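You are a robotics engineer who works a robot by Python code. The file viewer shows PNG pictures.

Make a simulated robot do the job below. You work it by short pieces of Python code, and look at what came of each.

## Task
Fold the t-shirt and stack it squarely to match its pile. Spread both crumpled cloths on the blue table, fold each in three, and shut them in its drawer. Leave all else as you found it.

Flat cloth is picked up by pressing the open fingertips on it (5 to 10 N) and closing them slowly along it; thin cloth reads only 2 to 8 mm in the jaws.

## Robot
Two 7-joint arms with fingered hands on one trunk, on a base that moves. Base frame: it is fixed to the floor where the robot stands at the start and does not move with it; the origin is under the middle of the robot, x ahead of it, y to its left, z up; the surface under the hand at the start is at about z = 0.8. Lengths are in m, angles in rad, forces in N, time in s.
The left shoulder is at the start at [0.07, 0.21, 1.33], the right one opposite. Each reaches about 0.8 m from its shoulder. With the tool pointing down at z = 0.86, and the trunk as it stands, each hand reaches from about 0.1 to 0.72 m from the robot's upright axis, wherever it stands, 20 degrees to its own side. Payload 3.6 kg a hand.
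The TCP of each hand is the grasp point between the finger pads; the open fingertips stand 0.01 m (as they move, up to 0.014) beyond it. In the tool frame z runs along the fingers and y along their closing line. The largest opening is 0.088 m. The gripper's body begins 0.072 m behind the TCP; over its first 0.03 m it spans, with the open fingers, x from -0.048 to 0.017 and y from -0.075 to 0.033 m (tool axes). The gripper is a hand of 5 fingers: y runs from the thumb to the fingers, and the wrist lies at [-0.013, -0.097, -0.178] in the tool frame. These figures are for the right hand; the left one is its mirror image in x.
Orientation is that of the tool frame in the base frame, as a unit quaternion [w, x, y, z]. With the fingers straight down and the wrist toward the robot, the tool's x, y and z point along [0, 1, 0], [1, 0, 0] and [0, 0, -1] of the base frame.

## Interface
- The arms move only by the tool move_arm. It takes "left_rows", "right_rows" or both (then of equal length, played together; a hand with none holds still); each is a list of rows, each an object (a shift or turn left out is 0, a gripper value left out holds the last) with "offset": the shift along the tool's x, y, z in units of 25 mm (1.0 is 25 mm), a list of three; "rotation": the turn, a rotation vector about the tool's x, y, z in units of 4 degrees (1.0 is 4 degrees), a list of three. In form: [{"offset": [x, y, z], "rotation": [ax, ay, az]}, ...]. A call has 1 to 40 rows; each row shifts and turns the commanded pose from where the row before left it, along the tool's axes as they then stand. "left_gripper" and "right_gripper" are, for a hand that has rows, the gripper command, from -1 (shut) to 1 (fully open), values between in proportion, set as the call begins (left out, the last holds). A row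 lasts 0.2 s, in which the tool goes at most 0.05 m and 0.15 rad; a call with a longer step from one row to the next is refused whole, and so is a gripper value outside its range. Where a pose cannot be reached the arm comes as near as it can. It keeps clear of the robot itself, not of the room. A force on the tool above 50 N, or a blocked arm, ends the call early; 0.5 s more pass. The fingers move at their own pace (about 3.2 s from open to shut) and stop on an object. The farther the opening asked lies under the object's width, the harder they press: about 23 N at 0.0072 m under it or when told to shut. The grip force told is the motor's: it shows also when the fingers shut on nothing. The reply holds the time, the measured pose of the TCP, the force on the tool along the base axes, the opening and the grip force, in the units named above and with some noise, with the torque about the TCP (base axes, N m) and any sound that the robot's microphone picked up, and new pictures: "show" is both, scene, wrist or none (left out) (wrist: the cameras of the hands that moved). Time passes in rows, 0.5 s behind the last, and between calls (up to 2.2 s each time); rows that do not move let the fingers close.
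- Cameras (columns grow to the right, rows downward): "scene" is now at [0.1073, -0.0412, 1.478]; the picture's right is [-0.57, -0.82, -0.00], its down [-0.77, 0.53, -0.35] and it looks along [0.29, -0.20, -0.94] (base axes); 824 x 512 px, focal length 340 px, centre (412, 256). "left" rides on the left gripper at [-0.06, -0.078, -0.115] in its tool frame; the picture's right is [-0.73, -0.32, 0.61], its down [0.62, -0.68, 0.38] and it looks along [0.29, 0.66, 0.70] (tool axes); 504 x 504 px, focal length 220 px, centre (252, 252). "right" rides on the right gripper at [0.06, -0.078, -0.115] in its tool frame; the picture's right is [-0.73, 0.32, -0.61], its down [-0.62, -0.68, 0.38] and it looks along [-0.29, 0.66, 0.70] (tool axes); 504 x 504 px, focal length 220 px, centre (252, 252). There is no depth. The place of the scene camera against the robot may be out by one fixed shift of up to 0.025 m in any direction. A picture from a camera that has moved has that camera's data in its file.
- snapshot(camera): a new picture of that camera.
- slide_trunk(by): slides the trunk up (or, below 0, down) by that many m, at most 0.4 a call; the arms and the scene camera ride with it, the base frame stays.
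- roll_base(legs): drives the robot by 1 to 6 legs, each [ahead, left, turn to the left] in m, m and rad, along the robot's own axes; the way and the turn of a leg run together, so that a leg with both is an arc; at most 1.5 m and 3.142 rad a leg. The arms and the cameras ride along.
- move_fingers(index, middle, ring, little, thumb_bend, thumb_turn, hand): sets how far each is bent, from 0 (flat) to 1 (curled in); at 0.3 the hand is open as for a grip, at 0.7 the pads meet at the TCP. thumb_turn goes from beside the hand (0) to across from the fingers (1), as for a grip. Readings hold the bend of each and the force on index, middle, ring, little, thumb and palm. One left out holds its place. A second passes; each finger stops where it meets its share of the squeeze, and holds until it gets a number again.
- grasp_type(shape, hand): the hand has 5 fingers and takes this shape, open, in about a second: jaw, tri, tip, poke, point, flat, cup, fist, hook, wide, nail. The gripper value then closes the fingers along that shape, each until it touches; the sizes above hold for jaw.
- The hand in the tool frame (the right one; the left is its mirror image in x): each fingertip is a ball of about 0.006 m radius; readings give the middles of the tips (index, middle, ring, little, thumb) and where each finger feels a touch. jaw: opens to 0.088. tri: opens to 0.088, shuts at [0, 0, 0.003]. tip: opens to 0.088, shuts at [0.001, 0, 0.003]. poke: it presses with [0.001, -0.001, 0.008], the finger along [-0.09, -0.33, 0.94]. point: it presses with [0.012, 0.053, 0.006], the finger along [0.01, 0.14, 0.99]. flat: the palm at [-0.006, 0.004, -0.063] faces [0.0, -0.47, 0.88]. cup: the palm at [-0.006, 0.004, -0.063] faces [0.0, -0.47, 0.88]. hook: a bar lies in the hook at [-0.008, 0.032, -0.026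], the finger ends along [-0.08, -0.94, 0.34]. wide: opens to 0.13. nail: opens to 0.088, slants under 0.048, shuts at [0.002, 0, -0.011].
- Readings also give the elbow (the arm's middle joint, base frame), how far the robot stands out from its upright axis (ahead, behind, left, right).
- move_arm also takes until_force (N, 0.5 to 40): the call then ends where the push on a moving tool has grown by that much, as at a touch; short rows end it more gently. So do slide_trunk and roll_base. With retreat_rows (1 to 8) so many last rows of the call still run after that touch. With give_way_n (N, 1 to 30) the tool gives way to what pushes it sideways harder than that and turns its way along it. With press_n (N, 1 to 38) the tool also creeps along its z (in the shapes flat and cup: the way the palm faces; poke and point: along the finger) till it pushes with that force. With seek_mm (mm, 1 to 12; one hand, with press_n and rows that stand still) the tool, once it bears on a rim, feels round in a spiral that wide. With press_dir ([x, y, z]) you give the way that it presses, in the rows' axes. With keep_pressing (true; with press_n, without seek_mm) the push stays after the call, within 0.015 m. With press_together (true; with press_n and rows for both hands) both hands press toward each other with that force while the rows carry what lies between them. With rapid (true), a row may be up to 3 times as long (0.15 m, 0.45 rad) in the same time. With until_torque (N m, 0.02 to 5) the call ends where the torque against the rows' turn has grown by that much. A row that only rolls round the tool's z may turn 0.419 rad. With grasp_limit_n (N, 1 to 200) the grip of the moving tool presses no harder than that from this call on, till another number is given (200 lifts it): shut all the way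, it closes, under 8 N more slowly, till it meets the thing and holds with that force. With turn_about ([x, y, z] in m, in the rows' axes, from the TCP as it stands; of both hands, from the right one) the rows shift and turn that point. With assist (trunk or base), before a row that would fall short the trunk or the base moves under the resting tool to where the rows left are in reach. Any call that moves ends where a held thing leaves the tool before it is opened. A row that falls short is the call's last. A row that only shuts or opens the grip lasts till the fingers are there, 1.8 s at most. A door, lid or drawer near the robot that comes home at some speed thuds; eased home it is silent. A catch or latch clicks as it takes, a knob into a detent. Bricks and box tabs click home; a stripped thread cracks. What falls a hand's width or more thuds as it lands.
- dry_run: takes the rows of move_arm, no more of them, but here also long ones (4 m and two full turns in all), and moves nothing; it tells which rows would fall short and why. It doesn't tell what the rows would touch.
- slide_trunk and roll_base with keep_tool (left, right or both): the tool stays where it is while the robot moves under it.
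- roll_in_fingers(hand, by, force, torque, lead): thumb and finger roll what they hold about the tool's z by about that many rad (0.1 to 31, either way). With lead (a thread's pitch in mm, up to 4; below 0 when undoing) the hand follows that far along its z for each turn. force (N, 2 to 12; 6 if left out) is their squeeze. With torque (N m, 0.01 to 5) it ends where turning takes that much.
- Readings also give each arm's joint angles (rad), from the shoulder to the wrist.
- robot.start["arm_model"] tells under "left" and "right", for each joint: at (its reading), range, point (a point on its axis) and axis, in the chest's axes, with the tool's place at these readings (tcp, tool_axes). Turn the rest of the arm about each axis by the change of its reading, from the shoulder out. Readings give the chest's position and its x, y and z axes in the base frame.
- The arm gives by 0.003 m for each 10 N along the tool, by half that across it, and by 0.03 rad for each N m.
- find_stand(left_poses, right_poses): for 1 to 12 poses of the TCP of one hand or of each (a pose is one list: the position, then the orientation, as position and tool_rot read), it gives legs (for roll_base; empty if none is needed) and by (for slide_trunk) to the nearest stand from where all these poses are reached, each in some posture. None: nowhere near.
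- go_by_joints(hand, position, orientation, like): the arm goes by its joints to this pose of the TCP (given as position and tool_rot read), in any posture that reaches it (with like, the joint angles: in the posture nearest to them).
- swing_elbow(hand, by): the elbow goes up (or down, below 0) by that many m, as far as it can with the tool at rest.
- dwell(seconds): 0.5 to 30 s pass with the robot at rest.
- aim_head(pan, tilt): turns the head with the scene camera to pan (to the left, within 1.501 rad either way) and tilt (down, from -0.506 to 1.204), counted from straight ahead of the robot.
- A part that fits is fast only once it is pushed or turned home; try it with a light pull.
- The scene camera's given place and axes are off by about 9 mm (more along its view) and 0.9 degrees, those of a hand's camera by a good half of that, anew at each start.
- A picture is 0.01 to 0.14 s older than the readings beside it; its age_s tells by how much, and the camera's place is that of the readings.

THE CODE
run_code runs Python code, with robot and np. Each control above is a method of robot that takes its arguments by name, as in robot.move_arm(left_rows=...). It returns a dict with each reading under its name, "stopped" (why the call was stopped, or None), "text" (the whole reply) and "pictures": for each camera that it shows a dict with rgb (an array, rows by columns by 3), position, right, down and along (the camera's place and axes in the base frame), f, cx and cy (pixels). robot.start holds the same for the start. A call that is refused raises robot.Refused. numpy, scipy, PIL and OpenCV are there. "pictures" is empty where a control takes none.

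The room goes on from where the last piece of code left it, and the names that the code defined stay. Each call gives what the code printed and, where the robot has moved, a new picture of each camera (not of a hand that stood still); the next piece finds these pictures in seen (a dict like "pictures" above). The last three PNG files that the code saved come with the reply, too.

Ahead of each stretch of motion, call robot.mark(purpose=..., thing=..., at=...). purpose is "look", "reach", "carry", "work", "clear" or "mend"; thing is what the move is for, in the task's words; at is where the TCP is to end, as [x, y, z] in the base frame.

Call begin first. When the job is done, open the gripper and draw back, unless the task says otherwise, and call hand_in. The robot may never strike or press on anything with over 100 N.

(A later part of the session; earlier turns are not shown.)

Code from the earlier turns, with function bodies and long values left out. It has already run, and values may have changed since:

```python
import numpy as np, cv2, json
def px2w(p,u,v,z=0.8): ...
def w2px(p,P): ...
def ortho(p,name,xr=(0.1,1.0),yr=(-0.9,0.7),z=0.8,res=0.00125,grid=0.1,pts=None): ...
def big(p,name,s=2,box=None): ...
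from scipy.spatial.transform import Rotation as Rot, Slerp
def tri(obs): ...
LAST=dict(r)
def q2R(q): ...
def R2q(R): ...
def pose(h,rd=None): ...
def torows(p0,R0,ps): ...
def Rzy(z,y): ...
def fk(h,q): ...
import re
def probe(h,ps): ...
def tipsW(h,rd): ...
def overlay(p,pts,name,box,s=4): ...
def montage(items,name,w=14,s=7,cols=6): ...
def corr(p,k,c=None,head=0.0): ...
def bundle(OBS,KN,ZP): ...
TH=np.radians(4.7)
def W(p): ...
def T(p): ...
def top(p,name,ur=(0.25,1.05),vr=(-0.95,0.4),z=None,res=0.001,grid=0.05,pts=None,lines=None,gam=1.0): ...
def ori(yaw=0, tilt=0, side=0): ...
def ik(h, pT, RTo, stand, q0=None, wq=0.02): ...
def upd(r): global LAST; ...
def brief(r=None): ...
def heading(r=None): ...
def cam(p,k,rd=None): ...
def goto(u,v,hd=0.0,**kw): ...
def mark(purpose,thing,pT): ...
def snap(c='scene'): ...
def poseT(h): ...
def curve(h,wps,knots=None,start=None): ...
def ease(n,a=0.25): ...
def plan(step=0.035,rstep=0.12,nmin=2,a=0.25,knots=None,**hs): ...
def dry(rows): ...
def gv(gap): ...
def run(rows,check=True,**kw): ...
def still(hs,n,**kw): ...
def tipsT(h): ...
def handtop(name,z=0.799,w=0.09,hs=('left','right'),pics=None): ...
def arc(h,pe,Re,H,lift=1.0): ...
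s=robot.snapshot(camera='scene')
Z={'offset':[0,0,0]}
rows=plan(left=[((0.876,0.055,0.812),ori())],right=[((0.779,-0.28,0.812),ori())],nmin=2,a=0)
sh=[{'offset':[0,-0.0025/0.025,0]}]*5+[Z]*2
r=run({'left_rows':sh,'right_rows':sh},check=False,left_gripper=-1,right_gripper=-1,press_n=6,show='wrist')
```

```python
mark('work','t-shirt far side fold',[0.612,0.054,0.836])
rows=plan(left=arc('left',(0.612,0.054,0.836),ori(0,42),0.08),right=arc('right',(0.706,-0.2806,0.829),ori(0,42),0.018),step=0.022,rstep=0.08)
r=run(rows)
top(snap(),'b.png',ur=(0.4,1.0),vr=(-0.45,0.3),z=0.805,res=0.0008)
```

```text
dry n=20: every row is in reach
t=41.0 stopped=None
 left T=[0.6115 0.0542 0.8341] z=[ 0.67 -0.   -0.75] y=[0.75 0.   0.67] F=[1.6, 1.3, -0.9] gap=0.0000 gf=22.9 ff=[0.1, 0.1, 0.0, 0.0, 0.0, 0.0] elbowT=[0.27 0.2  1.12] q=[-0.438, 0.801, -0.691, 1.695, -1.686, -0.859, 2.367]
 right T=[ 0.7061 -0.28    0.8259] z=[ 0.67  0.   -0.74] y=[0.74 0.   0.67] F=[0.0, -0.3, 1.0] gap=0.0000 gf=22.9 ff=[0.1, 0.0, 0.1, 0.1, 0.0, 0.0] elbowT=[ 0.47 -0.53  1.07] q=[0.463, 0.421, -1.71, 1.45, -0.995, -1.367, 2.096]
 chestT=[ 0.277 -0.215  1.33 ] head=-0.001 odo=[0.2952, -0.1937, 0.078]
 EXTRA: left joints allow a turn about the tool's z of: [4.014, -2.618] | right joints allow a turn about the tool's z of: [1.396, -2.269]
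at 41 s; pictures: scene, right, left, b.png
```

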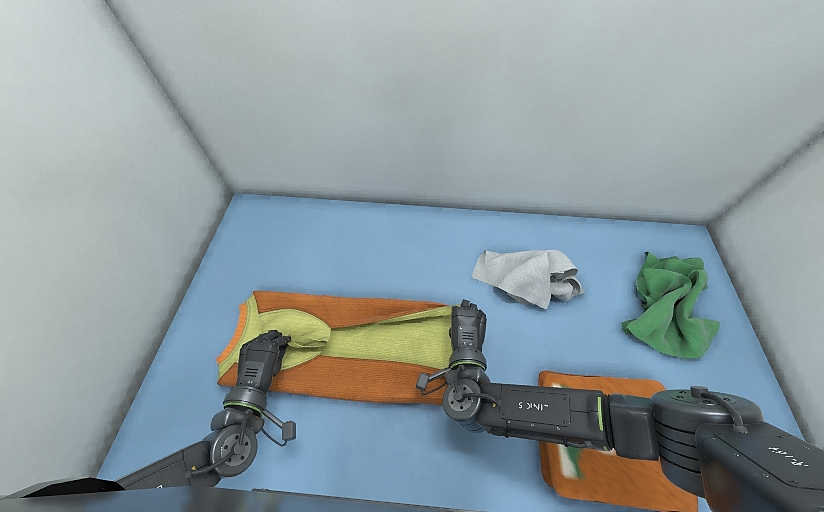

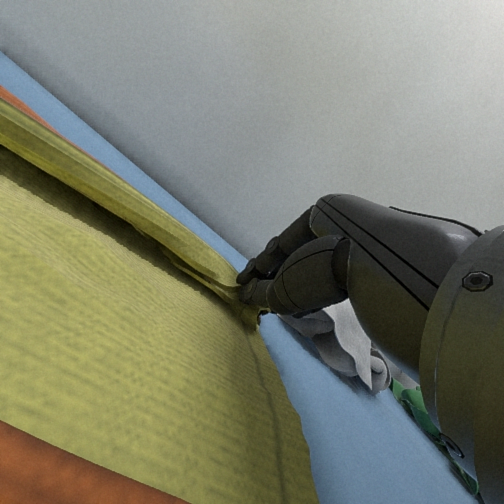

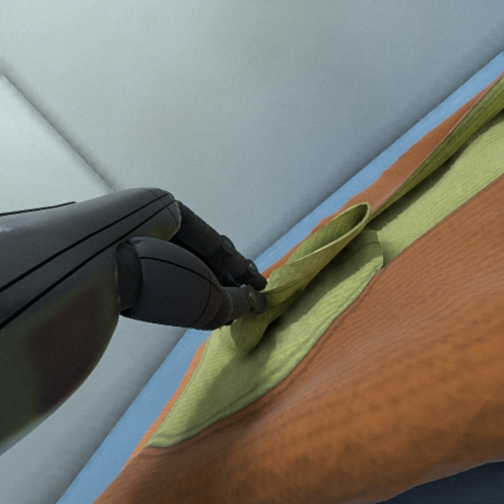

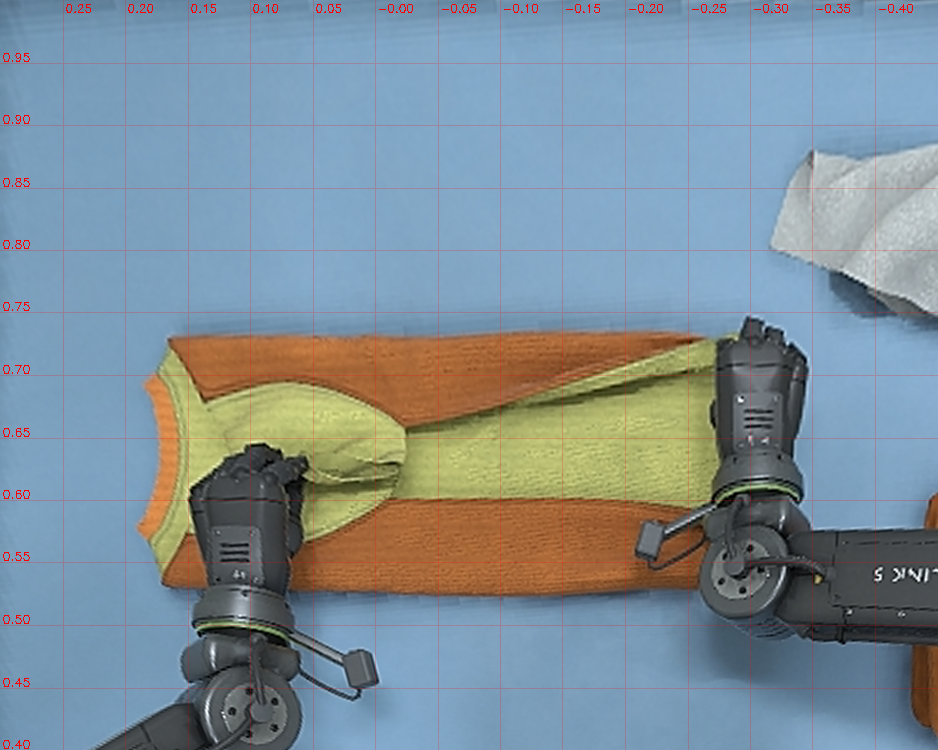

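```python
mark('clear','t-shirt far side',[0.55,0.054,0.89])
pl,Rl=poseT('left');pr,Rr=poseT('right')
rows=plan(left=[(pl+[-0.04,0,0.006],ori(0,38)),(pl+[-0.06,0.02,0.06],ori(0,10))],right=[(pr+[-0.045,0,0.005],ori(0,38)),(pr+[-0.07,-0.02,0.065],ori(0,10))],step=0.016,rstep=0.1)
for k in rows: rows[k]=[Z]*3+rows[k]
r=run(rows,left_gripper=gv(0.022),right_gripper=gv(0.022))
top(snap(),'a.png',ur=(0.35,0.95),vr=(-0.75,0.3),z=0.805,res=0.0008)
```

```text
dry n=17: every row is in reach
t=46.2 stopped=None
 left T=[0.5512 0.0733 0.894 ] z=[ 0.18  0.   -0.98] y=[0.98 0.   0.18] F=[0.2, 0.5, -0.8] gap=0.0227 gf=0.0 ff=[0.0, 0.0, 0.1, 0.0, 0.0, 0.1] elbowT=[0.31 0.28 1.23] q=[-0.639, 1.281, -0.56, 2.279, -0.623, -0.85, 1.747]
 right T=[ 0.6363 -0.3003  0.8905] z=[ 0.18 -0.   -0.98] y=[0.98 0.   0.18] F=[-0.1, -0.4, 0.5] gap=0.0234 gf=0.0 ff=[0.1, 0.0, 0.0, 0.0, 0.1, 0.0] elbowT=[ 0.38 -0.58  1.06] q=[0.077, 0.585, -1.07, 2.115, -0.429, -1.3, 1.236]
 chestT=[ 0.277 -0.218  1.33 ] head=-0.001 odo=[0.2952, -0.1937, 0.078]
 EXTRA: left joints allow a turn about the tool's z of: [1.047, -1.396] | right joints allow a turn about the tool's z of: [0.698, -5.061] | the left forearm leant on something, up to 20 N
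at 46 s; pictures: scene, right, left, a.png
```

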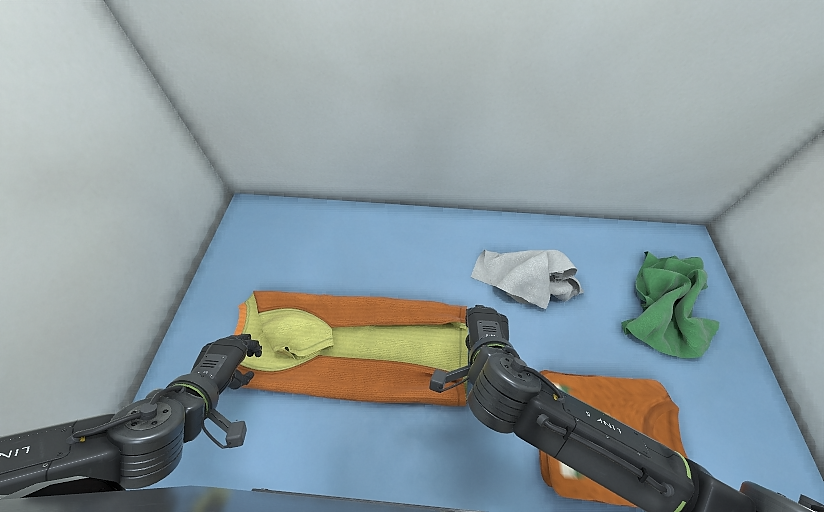

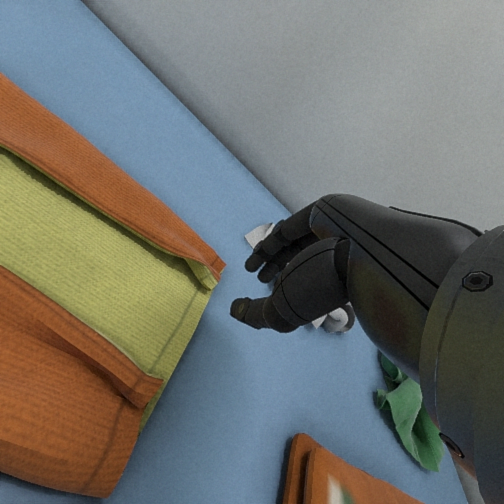

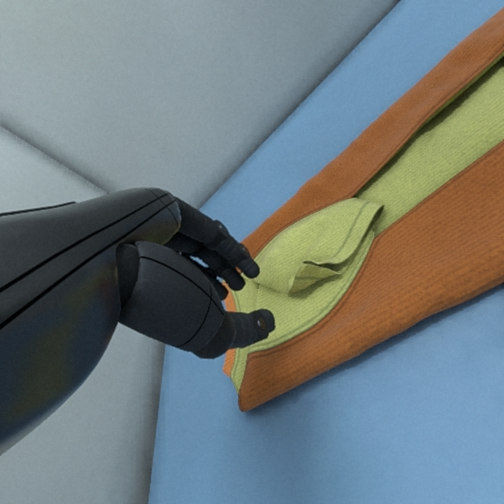

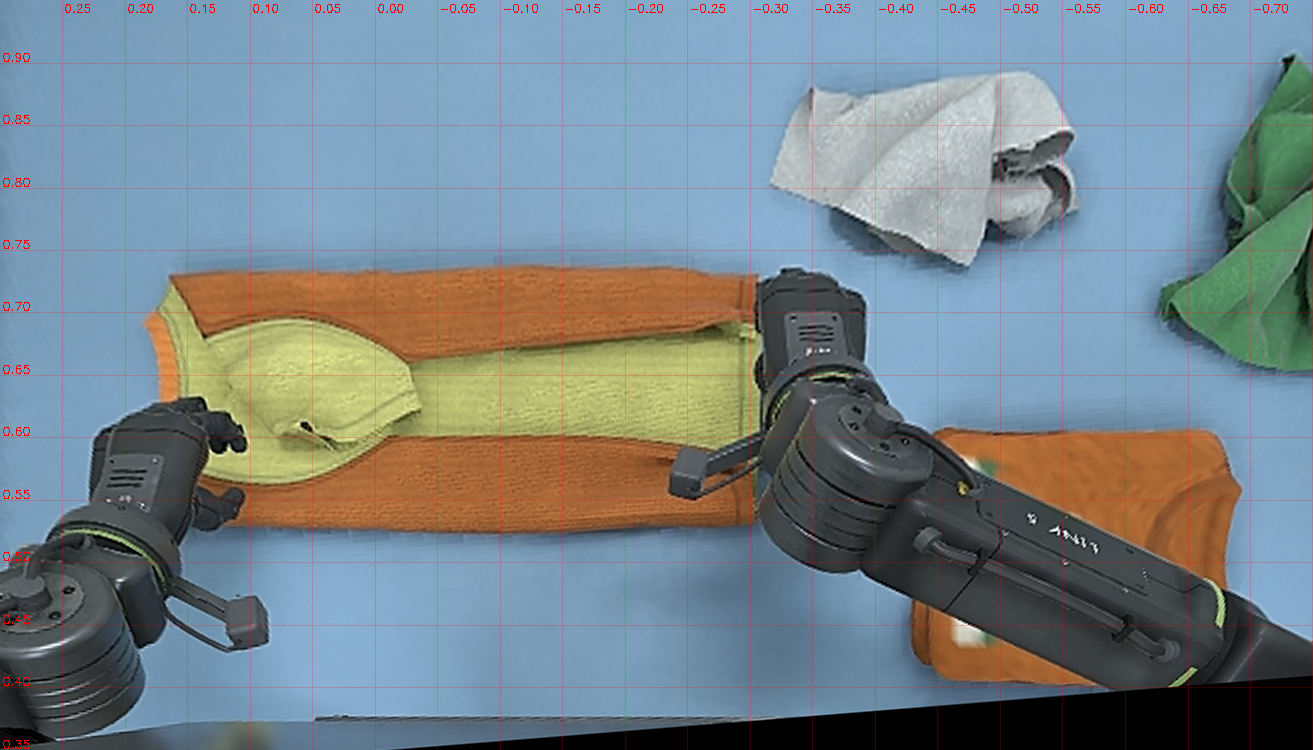

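```python
def standnow():
    c=T(LAST['chest position']);return (c[0],c[1],heading()-TH,c[2])
def emu(stand,p,R):
    # pose (table axes) as it would be seen from 'stand', re-expressed for the present stand
    s=standnow();Rb=Rot.from_euler('z',stand[2]);Rn=Rot.from_euler('z',s[2])
    rel=Rb.inv().apply(np.array(p,float)-[stand[0],stand[1],stand[3]])
    return Rn.apply(rel)+[s[0],s[1],s[3]],Rn*Rb.inv()*R
def probeRel(h,ps):
    O=(0,0,0,1.33);p0,R0=poseT(h)
    d=robot.dry_run(**{h+'_rows':torows(p0,R0,[emu(O,p,R) for p,R in ps])})
    t=d['text'].split('\n')[0]
    m=re.search(r'\(row (\d+): ([^;]*); short by ([\d.]+)',t)
    if m: return np.round(ps[int(m.group(1))-1][0],3),m.group(2),m.group(3)
    return t
Rt2=Rzy([0,0.5,-1],[0,1,0])
for z in [0.8,0.74]:
  for x in [-0.1,-0.14,-0.2]:
    ps=[([0.25,-0.3,0.88],Rt2),([0.05,-0.33,z],Rt2),([x,-0.33,z],Rt2)]+[([x,y,z],Rt2) for y in np.arange(-0.31,0.05,-0.0+0.015)]
    print('side',z,x,probeRel('right',ps))
Rt3=Rzy([-0.5,0.3,-1],[-0.3,1,0])
for y in [0,-0.05,-0.1,-0.15]:
    ps=[([0.25,-0.25,0.88],Rt2),([0.15,y,0.8],Rt3)]+[([x,y,0.8],Rt3) for x in np.arange(0.05,-0.25,-0.01)]
    print('front',y,probeRel('right',ps))
print(Rt3.apply(np.array(LAST['right_fingertips'])).round(3))
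```

```text
side 0.8 -0.1 (array([-0.1 , -0.13,  0.8 ]), "the arm would meet the robot's body", '0.018')
side 0.8 -0.14 (array([-0.14, -0.13,  0.8 ]), "the arm would meet the robot's body", '0.018')
side 0.8 -0.2 (array([-0.2 , -0.13,  0.8 ]), "the arm would meet the robot's body", '0.008')
side 0.74 -0.1 (array([-0.1 , -0.13,  0.74]), "the arm would meet the robot's body", '0.018')
side 0.74 -0.14 (array([-0.14, -0.13,  0.74]), "the arm would meet the robot's body", '0.018')
side 0.74 -0.2 (array([-0.2 , -0.33,  0.74]), 'joint 6 at its end (1 is at the shoulder)', '0.026')
front 0 (array([-0.05,  0.  ,  0.8 ]), "the arm would meet the robot's body", '0.01')
front -0.05 (array([-0.05, -0.05,  0.8 ]), "the arm would meet the robot's body", '0.01')
front -0.1 (array([-0.05, -0.1 ,  0.8 ]), "the arm would meet the robot's body", '0.01')
front -0.15 (array([-0.07, -0.15,  0.8 ]), "the arm would meet the robot's body", '0.011')
[[-0.009  0.016  0.006]
 [ 0.004  0.019  0.   ]
 [ 0.018  0.023 -0.002]
 [ 0.034  0.024  0.002]
 [ 0.001 -0.016 -0.008]]
at 46 s; pictures: scene
```

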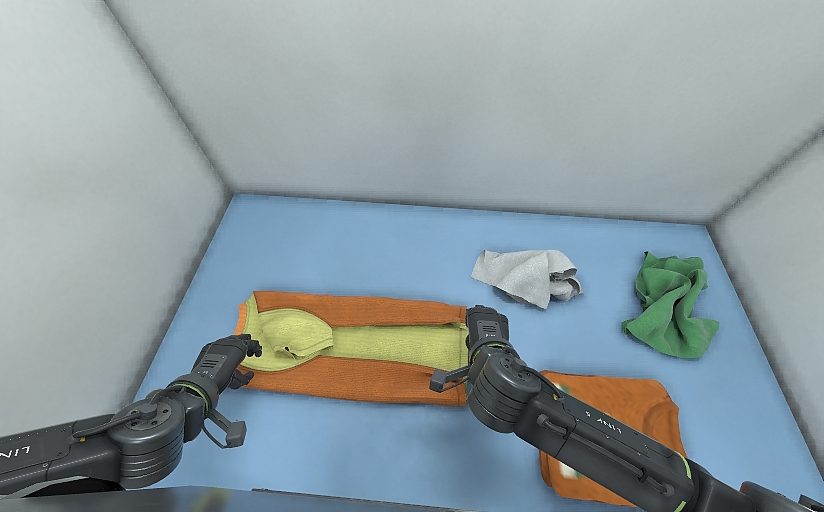

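```python
def geom(h,p,R,stand):
    sg=1 if h=='left' else -1
    Rb=Rot.from_euler('z',stand[2]);o=np.array([stand[0],stand[1],stand[3]])
    S=o+Rb.apply([0.069,sg*0.21,0]);Wp=np.array(p)+R.apply([0.013*sg,-0.097,-0.178])
    d=np.linalg.norm(Wp-S);a=(Wp-S)/d
    if d>0.599: return d,None,None
    l=(0.308**2-0.2927**2+d*d)/(2*d);rad=np.sqrt(max(0,0.308**2-l*l));c=S+a*l
    e1=np.cross(a,[0,0,1.]);e1/=np.linalg.norm(e1);e2=np.cross(a,e1)
    ph=np.linspace(0,2*np.pi,72,endpoint=False);E=c+rad*(np.outer(np.cos(ph),e1)+np.outer(np.sin(ph),e2))
    fl=R.apply([0,0.603,0.798]);fa=(Wp-E)/0.2927;w=np.arccos(np.clip(fa@fl,-1,1))
    ua=Rb.inv().apply((E-S)/0.308);q2=np.arcsin(np.clip(sg*ua[:,1],-1,1));q1=np.arctan2(ua[:,0],-ua[:,2])
    ok=(w<1.37)&(q2>-0.3)&(q1>-1.12)&(E[:,2]<S[2]+0.02)&(E[:,2]>0.9)
    return d,int(ok.sum()),(round(float(E[:,1].min()),2),round(float(E[:,1].max()),2))
def RX(a): return Rot.from_euler('x',a,degrees=True)
def show(stand,items):
    print(np.round([stand[0],stand[1],np.degrees(stand[2]),stand[3]],2),' | '.join('%s d=%.3f n=%s ev=%s'%((h[0],)+geom(h,p,R,stand)) for h,p,R in items))
for yl,yr in [(0,20),(20,45),(45,60)]:
  print('yaws',yl,yr)
  for stand in [(0.22,-0.22,25,1.30),(0.22,-0.22,35,1.30),(0.2,-0.2,35,1.33),(0.22,-0.26,35,1.27)]:
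    s=(stand[0],stand[1],np.radians(stand[2]),stand[3])
    show(s,[('left',(0.548,0.15,0.811),ori(yl)),('right',(0.71,0.14,0.811),ori(yr)),('left',(0.548,0.05,0.9),RX(10)*ori(yl)),('right',(0.71,0.04,0.9),RX(10)*ori(yr))])
  for stand in [(0.22,-0.42,25,1.30),(0.22,-0.45,25,1.30),(0.22,-0.38,10,1.3),(0.2,-0.36,0,1.3)]:
    s=(stand[0],stand[1],np.radians(stand[2]),stand[3])
    show(s,[('left',(0.548,-0.27,0.84),RX(45)*ori(yl)),('right',(0.71,-0.27,0.84),RX(45)*ori(yr))])
```

```text
yaws 0 20
[ 0.22 -0.22 25.    1.3 ] l d=0.435 n=49 ev=(-0.11, 0.28) | r d=0.622 n=None ev=None | l d=0.342 n=32 ev=(-0.23, 0.26) | r d=0.487 n=33 ev=(-0.33, -0.08)
[ 0.22 -0.22 35.    1.3 ] l d=0.462 n=46 ev=(-0.1, 0.26) | r d=0.590 n=22 ev=(-0.16, -0.09) | l d=0.372 n=32 ev=(-0.22, 0.25) | r d=0.454 n=33 ev=(-0.33, -0.05)
[ 0.2  -0.2  35.    1.33] l d=0.488 n=44 ev=(-0.08, 0.26) | r d=0.599 n=None ev=None | l d=0.404 n=35 ev=(-0.2, 0.24) | r d=0.467 n=41 ev=(-0.32, -0.03)
[ 0.22 -0.26 35.    1.27] l d=0.459 n=47 ev=(-0.11, 0.23) | r d=0.606 n=None ev=None | l d=0.361 n=29 ev=(-0.24, 0.23) | r d=0.469 n=30 ev=(-0.33, -0.08)
[ 0.22 -0.42 25.    1.3 ] l d=0.454 n=6 ev=(-0.48, -0.12) | r d=0.470 n=45 ev=(-0.68, -0.32)
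[ 0.22 -0.45 25.    1.3 ] l d=0.443 n=8 ev=(-0.5, -0.12) | r d=0.481 n=44 ev=(-0.68, -0.35)
[ 0.22 -0.38 10.    1.3 ] l d=0.443 n=3 ev=(-0.45, -0.1) | r d=0.495 n=42 ev=(-0.66, -0.34)
[ 0.2  -0.36  0.    1.3 ] l d=0.441 n=2 ev=(-0.45, -0.1) | r d=0.529 n=39 ev=(-0.63, -0.36)
yaws 20 45
[ 0.22 -0.22 25.    1.3 ] l d=0.425 n=47 ev=(-0.13, 0.27) | r d=0.609 n=None ev=None | l d=0.345 n=24 ev=(-0.25, 0.24) | r d=0.483 n=34 ev=(-0.35, -0.08)
[ 0.22 -0.22 35.    1.3 ] l d=0.451 n=44 ev=(-0.13, 0.25) | r d=0.577 n=34 ev=(-0.2, -0.08) | l d=0.374 n=32 ev=(-0.24, 0.23) | r d=0.450 n=34 ev=(-0.36, -0.05)
[ 0.2  -0.2  35.    1.33] l d=0.480 n=42 ev=(-0.1, 0.25) | r d=0.589 n=38 ev=(-0.17, -0.09) | l d=0.409 n=35 ev=(-0.22, 0.22) | r d=0.466 n=43 ev=(-0.35, -0.04)
[ 0.22 -0.26 35.    1.27] l d=0.445 n=46 ev=(-0.14, 0.23) | r d=0.592 n=24 ev=(-0.19, -0.13) | l d=0.360 n=30 ev=(-0.26, 0.21) | r d=0.462 n=31 ev=(-0.36, -0.09)
[ 0.22 -0.42 25.    1.3 ] l d=0.483 n=3 ev=(-0.47, -0.15) | r d=0.496 n=46 ev=(-0.68, -0.35)
[ 0.22 -0.45 25.    1.3 ] l d=0.470 n=5 ev=(-0.5, -0.15) | r d=0.505 n=47 ev=(-0.68, -0.37)
[ 0.22 -0.38 10.    1.3 ] l d=0.474 n=0 ev=(-0.45, -0.13) | r d=0.523 n=45 ev=(-0.65, -0.37)
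[ 0.2  -0.36  0.    1.3 ] l d=0.473 n=0 ev=(-0.44, -0.13) | r d=0.558 n=42 ev=(-0.62, -0.4)
yaws 45 60
[ 0.22 -0.22 25.    1.3 ] l d=0.426 n=45 ev=(-0.16, 0.25) | r d=0.611 n=None ev=None | l d=0.365 n=8 ev=(-0.26, 0.22) | r d=0.489 n=36 ev=(-0.36, -0.09)
[ 0.22 -0.22 35.    1.3 ] l d=0.453 n=40 ev=(-0.15, 0.24) | r d=0.578 n=37 ev=(-0.2, -0.09) | l d=0.394 n=8 ev=(-0.25, 0.2) | r d=0.456 n=35 ev=(-0.37, -0.05)
[ 0.2  -0.2  35.    1.33] l d=0.484 n=39 ev=(-0.12, 0.23) | r d=0.591 n=44 ev=(-0.18, -0.1) | l d=0.430 n=10 ev=(-0.22, 0.19) | r d=0.474 n=45 ev=(-0.36, -0.04)
[ 0.22 -0.26 35.    1.27] l d=0.444 n=42 ev=(-0.17, 0.22) | r d=0.592 n=30 ev=(-0.2, -0.13) | l d=0.375 n=6 ev=(-0.28, 0.19) | r d=0.467 n=32 ev=(-0.37, -0.09)
[ 0.22 -0.42 25.    1.3 ] l d=0.524 n=0 ev=(-0.45, -0.19) | r d=0.514 n=46 ev=(-0.67, -0.37)
[ 0.22 -0.45 25.    1.3 ] l d=0.511 n=0 ev=(-0.48, -0.19) | r d=0.522 n=47 ev=(-0.68, -0.39)
[ 0.22 -0.38 10.    1.3 ] l d=0.516 n=0 ev=(-0.43, -0.17) | r d=0.541 n=48 ev=(-0.64, -0.39)
[ 0.2  -0.36  0.    1.3 ] l d=0.515 n=0 ev=(-0.43, -0.17) | r d=0.578 n=46 ev=(-0.59, -0.43)
at 46 s; pictures: none, as the robot has not moved
```

```python
def circle(h):
    st_=standnow();p,R=poseT(h);sg=1 if h=='left' else -1
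    S=np.array([st_[0],st_[1],st_[3]])+Rot.from_euler('z',st_[2]).apply([0.069,sg*0.21,0]);Wp=p+R.apply([0.013*sg,-0.097,-0.178])
    E=T(LAST[h+'_elbow']);a=(Wp-S)/np.linalg.norm(Wp-S)
    for d in range(-60,61,15): print(d,(S+Rot.from_rotvec(a*np.radians(d)).apply(E-S)).round(3))
circle('left')
def dryemu(stand,L,Rr):
    rows={}
    for h,ps in (('left',L),('right',Rr)):
        if ps is None: continue
        p0,R0=poseT(h);rows[h+'_rows']=torows(p0,R0,[emu(stand,p,R) for p,R in ps])
    return dry(rows)
sA=(0.225,-0.21,np.radians(35),1.33)
for zc in (1.33,1.29,1.26):
  for yr in (25,45):
    s=sA[:3]+(zc,)
    L=[((0.5,0.17,0.88),ori(15)),((0.548,0.17,0.811),ori(0)),((0.548,0.06,0.93),RX(12)*ori(-5)),((0.548,-0.075,0.84),RX(32)*ori(-15))]
    Rr=[((0.68,0.05,0.88),ori(yr)),((0.712,0.162,0.811),ori(yr)),((0.712,0.052,0.93),RX(20)*ori(yr)),((0.712,-0.083,0.84),RX(55)*ori(yr-10))]
    print(zc,yr,end=' ');dryemu(s,L,Rr)
```

```text
-60 [0.142 0.11  1.128]
-45 [0.162 0.17  1.154]
-30 [0.198 0.221 1.181]
-15 [0.247 0.26  1.208]
0 [0.305 0.284 1.233]
15 [0.37  0.292 1.254]
30 [0.435 0.283 1.269]
45 [0.498 0.258 1.278]
60 [0.553 0.218 1.281]
1.33 25 dry n=4: right hand would fall short: row 2 (row 2: the arm is stretched; short by 0.009 m and 0.0 rad; another posture of the arm reaches the last pose; with assist the robot looks for a place from which the rows are in reach)
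1.33 45 dry n=4: every row is in reach
1.29 25 dry n=4: every row is in reach
1.29 45 dry n=4: every row is in reach
1.26 25 dry n=4: every row is in reach
1.26 45 dry n=4: every row is in reach
at 46 s; pictures: scene
```

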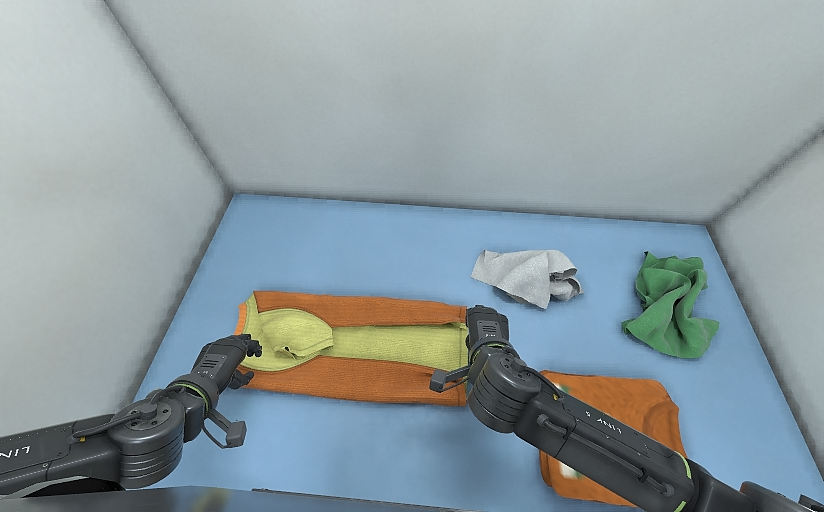

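```python
mark('mend','left elbow off the wall',[0.551,0.073,0.894])
r=upd(robot.swing_elbow(hand='left',by=-0.08));brief()
mark('reach','t-shirt shoulders',[0.548,0.17,0.812])
r=goto(0.222,-0.215,np.radians(35),keep_tool='left');brief()
r=upd(robot.slide_trunk(by=-0.035));brief()
r=upd(robot.aim_head(pan=-0.3,tilt=0.95))
top(cam(r['pictures']['scene'],'S'),'a.png',ur=(0.35,0.95),vr=(-0.5,0.35),z=0.805,res=0.0008)
```

```text
t=47.1 stopped=stopped (left hand): the arm was blocked (forearm on something outside); the commanded pose is now the measured one
 left T=[0.5515 0.0731 0.8938] z=[ 0.17 -0.   -0.98] y=[0.98 0.   0.17] F=[-0.1, -0.1, -0.9] gap=0.0227 gf=0.0 ff=[0.0, 0.0, 0.1, 0.1, 0.1, 0.0] elbowT=[0.3  0.28 1.23] q=[-0.667, 1.269, -0.525, 2.283, -0.616, -0.841, 1.728]
 right T=[ 0.637  -0.3     0.8893] z=[ 0.18 -0.   -0.98] y=[0.98 0.   0.18] F=[-0.8, -0.2, 0.2] gap=0.0234 gf=0.1 ff=[0.1, 0.0, 0.1, 0.1, 0.2, 0.0] elbowT=[ 0.38 -0.58  1.06] q=[0.077, 0.585, -1.07, 2.112, -0.429, -1.299, 1.237]
 chestT=[ 0.278 -0.217  1.329] head=-0.001 odo=[0.2952, -0.1938, 0.078]
 EXTRA: left hand out of reach, approached as far as the arm can: row 1 | the left forearm leant on something, up to 23 N | stops so far: 1 | stopped (left hand): the arm was blocked (forearm on something outside); the commanded pose is now the measured one
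t=49.5 stopped=stopped in leg 1: the robot was blocked (no touch is felt); the commanded pose is now the measured one
 left T=[0.5505 0.0743 0.8941] z=[ 0.17  0.   -0.99] y=[0.99 0.01 0.17] F=[0.3, 0.2, -0.2] gap=0.0227 gf=0.1 ff=[0.0, 0.0, 0.0, 0.1, 0.0, 0.1] elbowT=[0.29 0.28 1.22] q=[-0.602, 1.243, -0.546, 2.279, -0.553, -0.826, 1.642]
 right T=[ 0.6359 -0.288   0.8906] z=[ 0.18  0.01 -0.98] y=[0.98 0.03 0.18] F=[-0.5, 0.2, 0.4] gap=0.0234 gf=0.0 ff=[0.0, 0.0, 0.1, 0.1, 0.0, 0.1] elbowT=[ 0.39 -0.57  1.06] q=[0.077, 0.585, -1.068, 2.117, -0.428, -1.302, 1.236]
 chestT=[ 0.274 -0.216  1.329] head=0.028 odo=[0.2885, -0.1892, 0.116]
 EXTRA: the left forearm leant on something, up to 19 N | stops so far: 2 | stopped in leg 1: the robot was blocked (no touch is felt); the commanded pose is now the measured one
t=50.8 stopped=None
 left T=[0.5506 0.0745 0.859 ] z=[ 0.17  0.   -0.99] y=[0.99 0.01 0.17] F=[0.0, 0.3, -0.8] gap=0.0227 gf=0.0 ff=[0.1, 0.1, 0.1, 0.0, 0.1, 0.0] elbowT=[0.29 0.28 1.19] q=[-0.6, 1.243, -0.548, 2.278, -0.557, -0.826, 1.646]
 right T=[ 0.6362 -0.2876  0.8557] z=[ 0.18  0.01 -0.98] y=[0.98 0.03 0.18] F=[-0.5, -0.1, 0.8] gap=0.0234 gf=0.0 ff=[0.0, 0.1, 0.1, 0.0, 0.0, 0.0] elbowT=[ 0.39 -0.57  1.03] q=[0.077, 0.583, -1.07, 2.115, -0.429, -1.3, 1.236]
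 chestT=[ 0.274 -0.216  1.295] head=0.028 odo=[0.2885, -0.1892, 0.116]
 EXTRA: the left forearm leant on something, up to 11 N | stops so far: 2
at 52 s; pictures: scene, right, left, a.png
```

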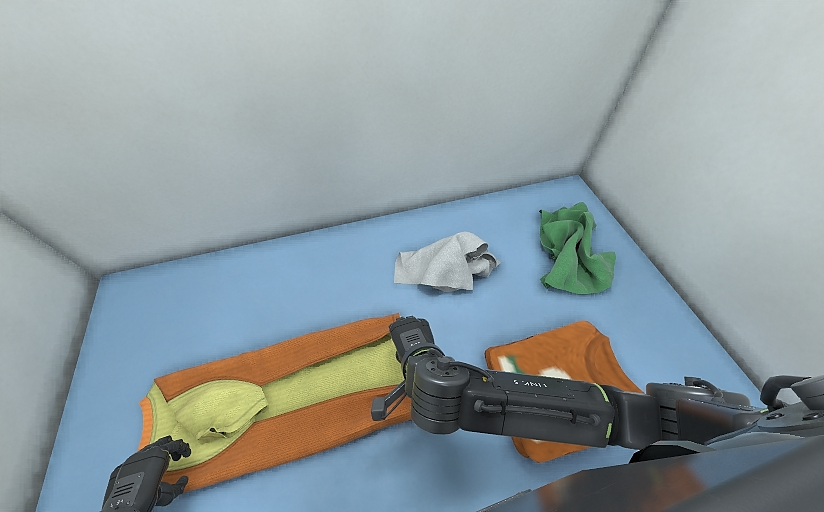

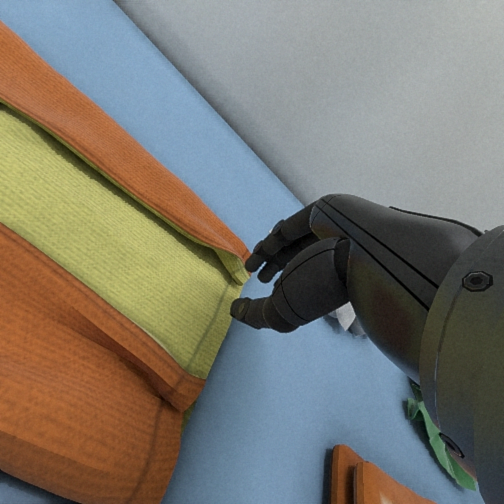

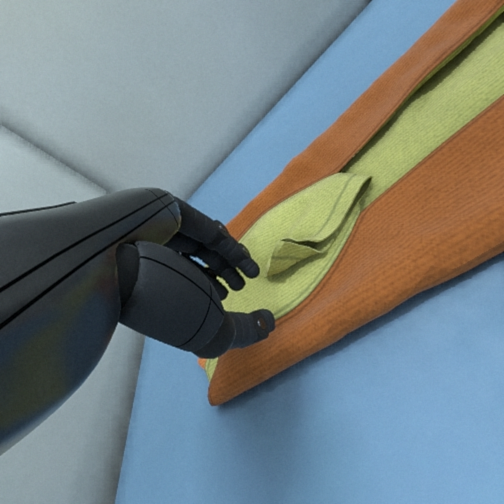

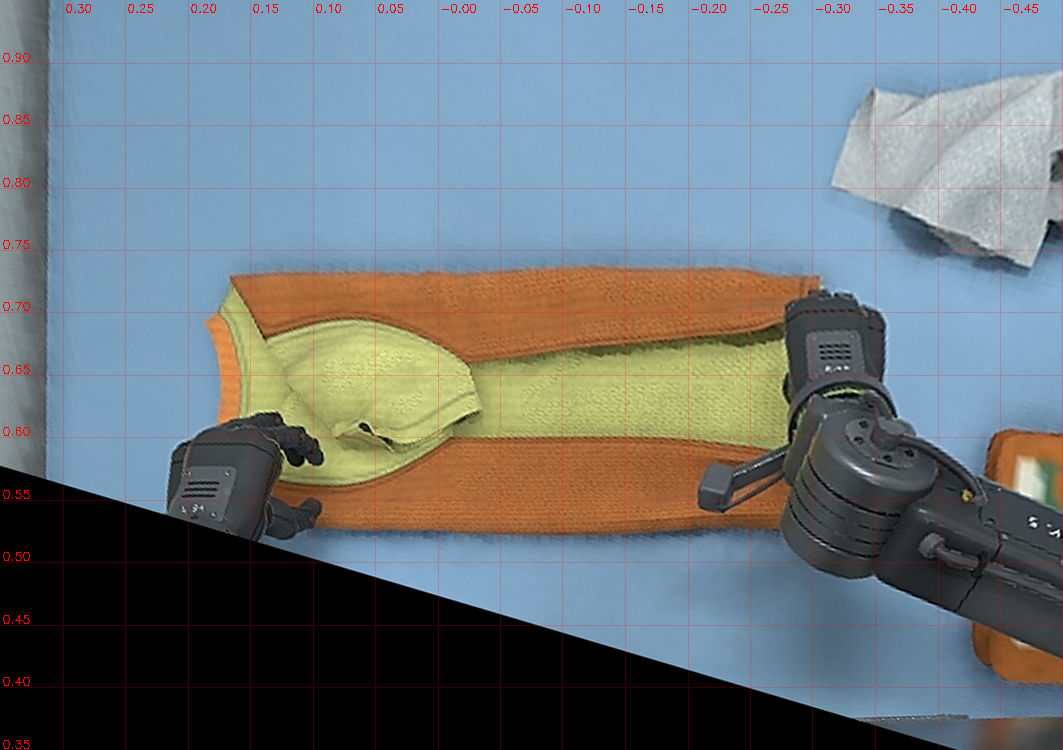

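```python
def upd(r):
    global LAST
    LAST=dict(r)
    if r.get('stopped') and not ALLOW[0]:
        brief(r); raise RuntimeError('stopped: '+str(r['stopped']))
    return r
ALLOW=[False]
mark('mend','left elbow off the wall',[0.55,0.03,0.859])
r=upd(robot.roll_base(legs=[[0.0,-0.045,0.0]]));brief()
```

```text
t=53.8 stopped=None
 left T=[0.5519 0.0322 0.858 ] z=[ 0.17 -0.   -0.99] y=[0.99 0.01 0.17] F=[-0.4, 0.4, -0.4] gap=0.0227 gf=0.0 ff=[0.1, 0.0, 0.0, 0.0, 0.0, 0.0] elbowT=[0.29 0.24 1.19] q=[-0.599, 1.241, -0.548, 2.276, -0.555, -0.824, 1.644]
 right T=[ 0.6376 -0.3307  0.8556] z=[ 0.18  0.   -0.98] y=[0.98 0.03 0.18] F=[0.1, 0.3, 0.1] gap=0.0234 gf=0.1 ff=[0.1, 0.1, 0.0, 0.1, 0.1, 0.0] elbowT=[ 0.39 -0.61  1.03] q=[0.077, 0.585, -1.068, 2.115, -0.429, -1.299, 1.236]
 chestT=[ 0.276 -0.257  1.295] head=0.028 odo=[0.2954, -0.2358, 0.11]
 EXTRA: the left forearm leant on something, up to 4 N | stops so far: 2
at 54 s; pictures: scene, right, left
```

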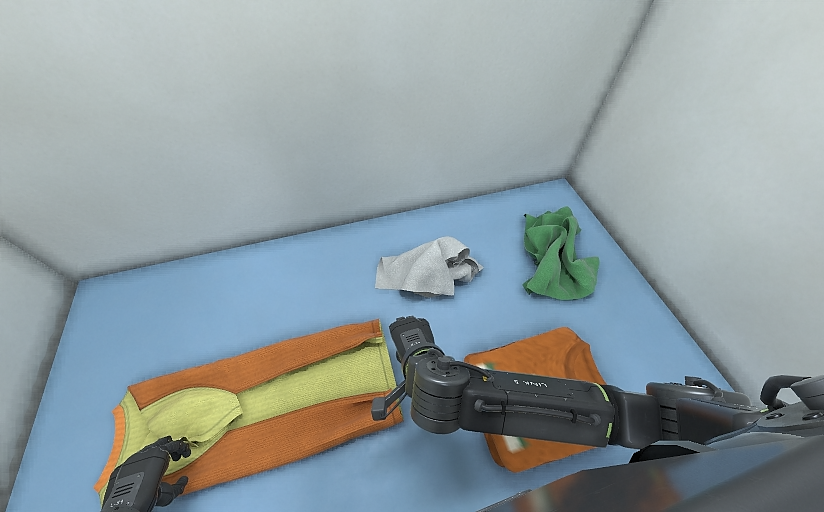

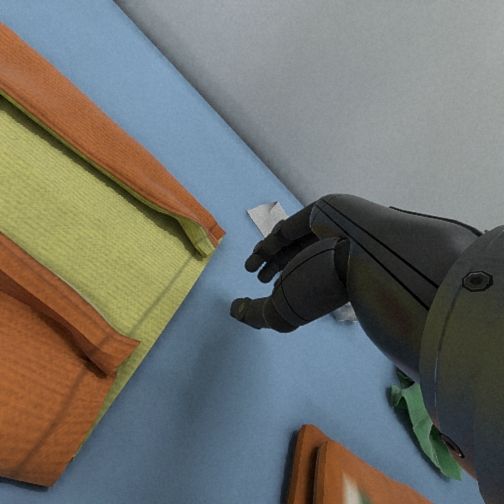

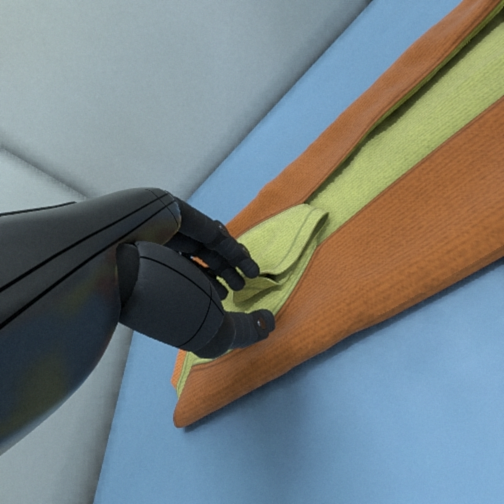

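```python
def fromrows(h,rw):
    p,R=poseT(h);out=[]
    for x in rw:
        p=p+R.apply(np.array(x.get('offset',[0,0,0]))*0.025);R=R*Rot.from_rotvec(np.array(x.get('rotation',[0,0,0]))*np.radians(4));out.append((p,R))
    return out
def worst(h,ps,stand=None):
    stand=stand or standnow();sg=1 if h=='left' else -1;ev=[];wv=[];wu=[];wz=[]
    for p,R in ps:
        d,n,e=geom(h,p,R,stand)
        if e: ev+=list(e)
        pts=[p+R.apply([a*-sg,b,c]) for a,b,c in [(-0.013,-0.097,-0.178),(0.06,-0.078,-0.115),(-0.048,0.06,0),(-0.048,0.033,-0.09),(0,-0.057,0),(0,-0.075,-0.08),(0.02,0.06,0)]]
        rad=[0.06,0.025,0,0,0,0,0]
        for q,r_ in zip(pts,rad): wv+=[q[1]-r_,q[1]+r_];wu.append(q[0]+r_)
        wz+=[pts[0][2]-0.06,pts[1][2]-0.025,pts[3][2],pts[5][2]]
    return dict(elbow=(min(ev),max(ev)) if ev else None,v=(round(min(wv),3),round(max(wv),3)),umax=round(max(wu),3),bodyz=round(min(wz),3))
def walls(rows):
    ok=True
    for k,rw in rows.items():
        h=k[:-5];w=worst(h,fromrows(h,rw));print('  ',h,w)
        if w['elbow'] and (w['elbow'][1]>0.265 or w['elbow'][0]<-0.845): ok=False
        if w['v'][1]>0.31 or w['v'][0]<-0.895 or w['umax']>0.995: ok=False
    return ok
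def run(rows,check=True,wall=True,**kw):
    if check and not dry(rows): raise RuntimeError('not in reach')
    if not walls(rows) and wall: raise RuntimeError('may touch a wall')
    n=len(next(iter(rows.values())))
    for i in range(0,n,40):
        r=upd(robot.move_arm(**{k:v[i:i+40] for k,v in rows.items()},**kw))
        if r['stopped']: break
    brief(r);return r
s0=np.array(standnow());s1=np.array([0.212,-0.24,np.radians(40),s0[3]])
for a in np.linspace(0,1,5): print(worst('left',[poseT('left')],tuple(s0+(s1-s0)*a)))
L=[((0.548,0.17,0.811),ori(15)),((0.548,0.06,0.93),RX(12)*ori(5)),((0.548,-0.075,0.84),RX(32)*ori(-10))]
Rr=[((0.712,0.162,0.811),ori(45)),((0.712,0.052,0.93),RX(20)*ori(40)),((0.712,-0.083,0.84),RX(55)*ori(30))]
print(worst('left',L,tuple(s1)),[geom('right',p,R,tuple(s1)) for p,R in Rr])
ok=dryemu(tuple(s1),[((0.5,0.17,0.88),ori(15))]+L,[((0.68,0.05,0.88),ori(45))]+Rr)
if ok:
    mark('reach','t-shirt shoulders',[0.548,0.17,0.812])
    r=goto(*s1[:3],keep_tool='left');brief()
```

```text
{'elbow': (-0.24, 0.25), 'v': (np.float64(-0.053), np.float64(0.105)), 'umax': np.float64(0.611), 'bodyz': np.float64(0.924)}
{'elbow': (-0.24, 0.26), 'v': (np.float64(-0.053), np.float64(0.105)), 'umax': np.float64(0.611), 'bodyz': np.float64(0.924)}
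{'elbow': (-0.23, 0.25), 'v': (np.float64(-0.053), np.float64(0.105)), 'umax': np.float64(0.611), 'bodyz': np.float64(0.924)}
{'elbow': (-0.22, 0.24), 'v': (np.float64(-0.053), np.float64(0.105)), 'umax': np.float64(0.611), 'bodyz': np.float64(0.924)}
{'elbow': (-0.21, 0.22), 'v': (np.float64(-0.053), np.float64(0.105)), 'umax': np.float64(0.611), 'bodyz': np.float64(0.924)}
{'elbow': (-0.29, 0.23), 'v': (np.float64(-0.204), np.float64(0.232)), 'umax': np.float64(0.615), 'bodyz': np.float64(0.888)} [(np.float64(0.5929485198557232), 37, (-0.16, -0.1)), (np.float64(0.43382233594474134), 32, (-0.37, -0.05)), (np.float64(0.47438133676352373), 40, (-0.49, -0.13))]
dry n=4: every row is in reach
t=59.7 stopped=None
 left T=[0.5533 0.031  0.8583] z=[ 0.17  0.01 -0.99] y=[0.99 0.01 0.17] F=[-0.5, 0.3, -0.4] gap=0.0227 gf=0.1 ff=[0.1, 0.0, 0.0, 0.0, 0.0, 0.0] elbowT=[0.15 0.14 1.04] q=[0.414, 0.485, -1.115, 1.829, 0.18, -0.843, 0.557]
 right T=[ 0.5429 -0.0724  0.8553] z=[ 0.14  0.11 -0.98] y=[0.75 0.63 0.18] F=[-0.3, 0.3, 0.2] gap=0.0234 gf=0.0 ff=[0.0, 0.1, 0.1, 0.1, 0.0, 0.0] elbowT=[ 0.52 -0.45  1.03] q=[0.077, 0.585, -1.068, 2.117, -0.429, -1.3, 1.236]
 chestT=[ 0.215 -0.239  1.294] head=0.697 odo=[0.2306, -0.2217, 0.779]
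 EXTRA: stops so far: 2
at 60 s; pictures: scene, right
```

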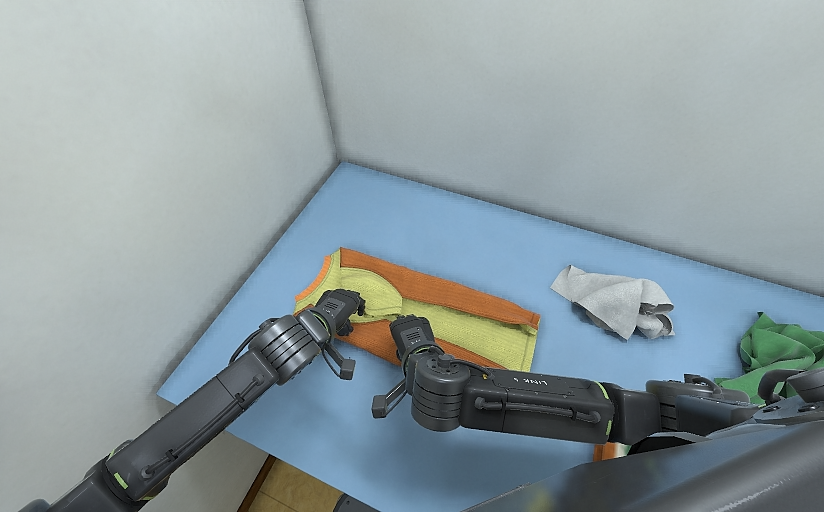

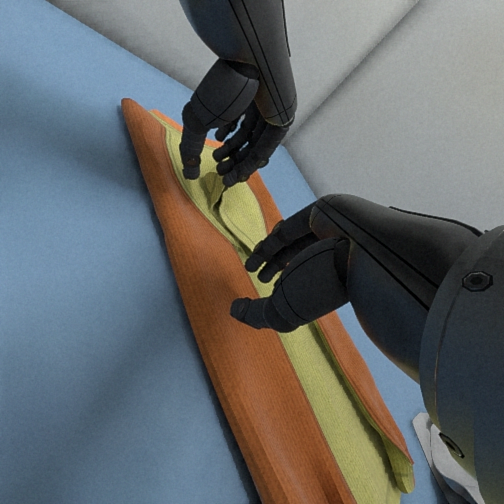

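```python
rows=plan(left=[((0.549,0.13,0.855),ori(12)),((0.549,0.163,0.826),ori(15))],right=[((0.69,0.08,0.86),ori(45)),((0.709,0.16,0.826),ori(45))],step=0.035)
r=run(rows,left_gripper=gv(0.026),right_gripper=gv(0.026),show='wrist')
handtop('a.png',z=0.806,pics=r['pictures'])
```

```text
dry n=12: every row is in reach
   left {'elbow': (-0.21, 0.24), 'v': (np.float64(-0.051), np.float64(0.225)), 'umax': np.float64(0.613), 'bodyz': np.float64(0.906)}
   right {'elbow': (-0.45, -0.05), 'v': (np.float64(-0.218), np.float64(0.217)), 'umax': np.float64(0.785), 'bodyz': np.float64(0.906)}
t=63.4 stopped=None
 left T=[0.5484 0.163  0.8261] z=[-0. -0. -1.] y=[ 0.97  0.26 -0.  ] F=[-0.1, -0.4, 0.1] gap=0.0259 gf=0.1 ff=[0.0, 0.1, 0.0, 0.1, 0.1, 0.1] elbowT=[0.16 0.17 1.06] q=[0.529, 0.527, -1.023, 1.555, 0.419, -0.864, 0.518]
 right T=[0.7085 0.1587 0.8263] z=[ 0. -0. -1.] y=[0.71 0.71 0.  ] F=[-0.3, 0.2, 0.6] gap=0.0268 gf=0.3 ff=[0.0, 0.0, 0.1, 0.0, 0.0, 0.0] elbowT=[ 0.56 -0.19  1.09] q=[0.801, -0.012, -0.96, 0.754, 0.204, -0.819, 0.747]
 chestT=[ 0.215 -0.237  1.294] head=0.697 odo=[0.2306, -0.2217, 0.779]
 EXTRA: left joints allow a turn about the tool's z of: [1.745, -0.873] | right joints allow a turn about the tool's z of: [0.524, -0.524] | stops so far: 2
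at 63 s; pictures: scene, right, left, a.png
```

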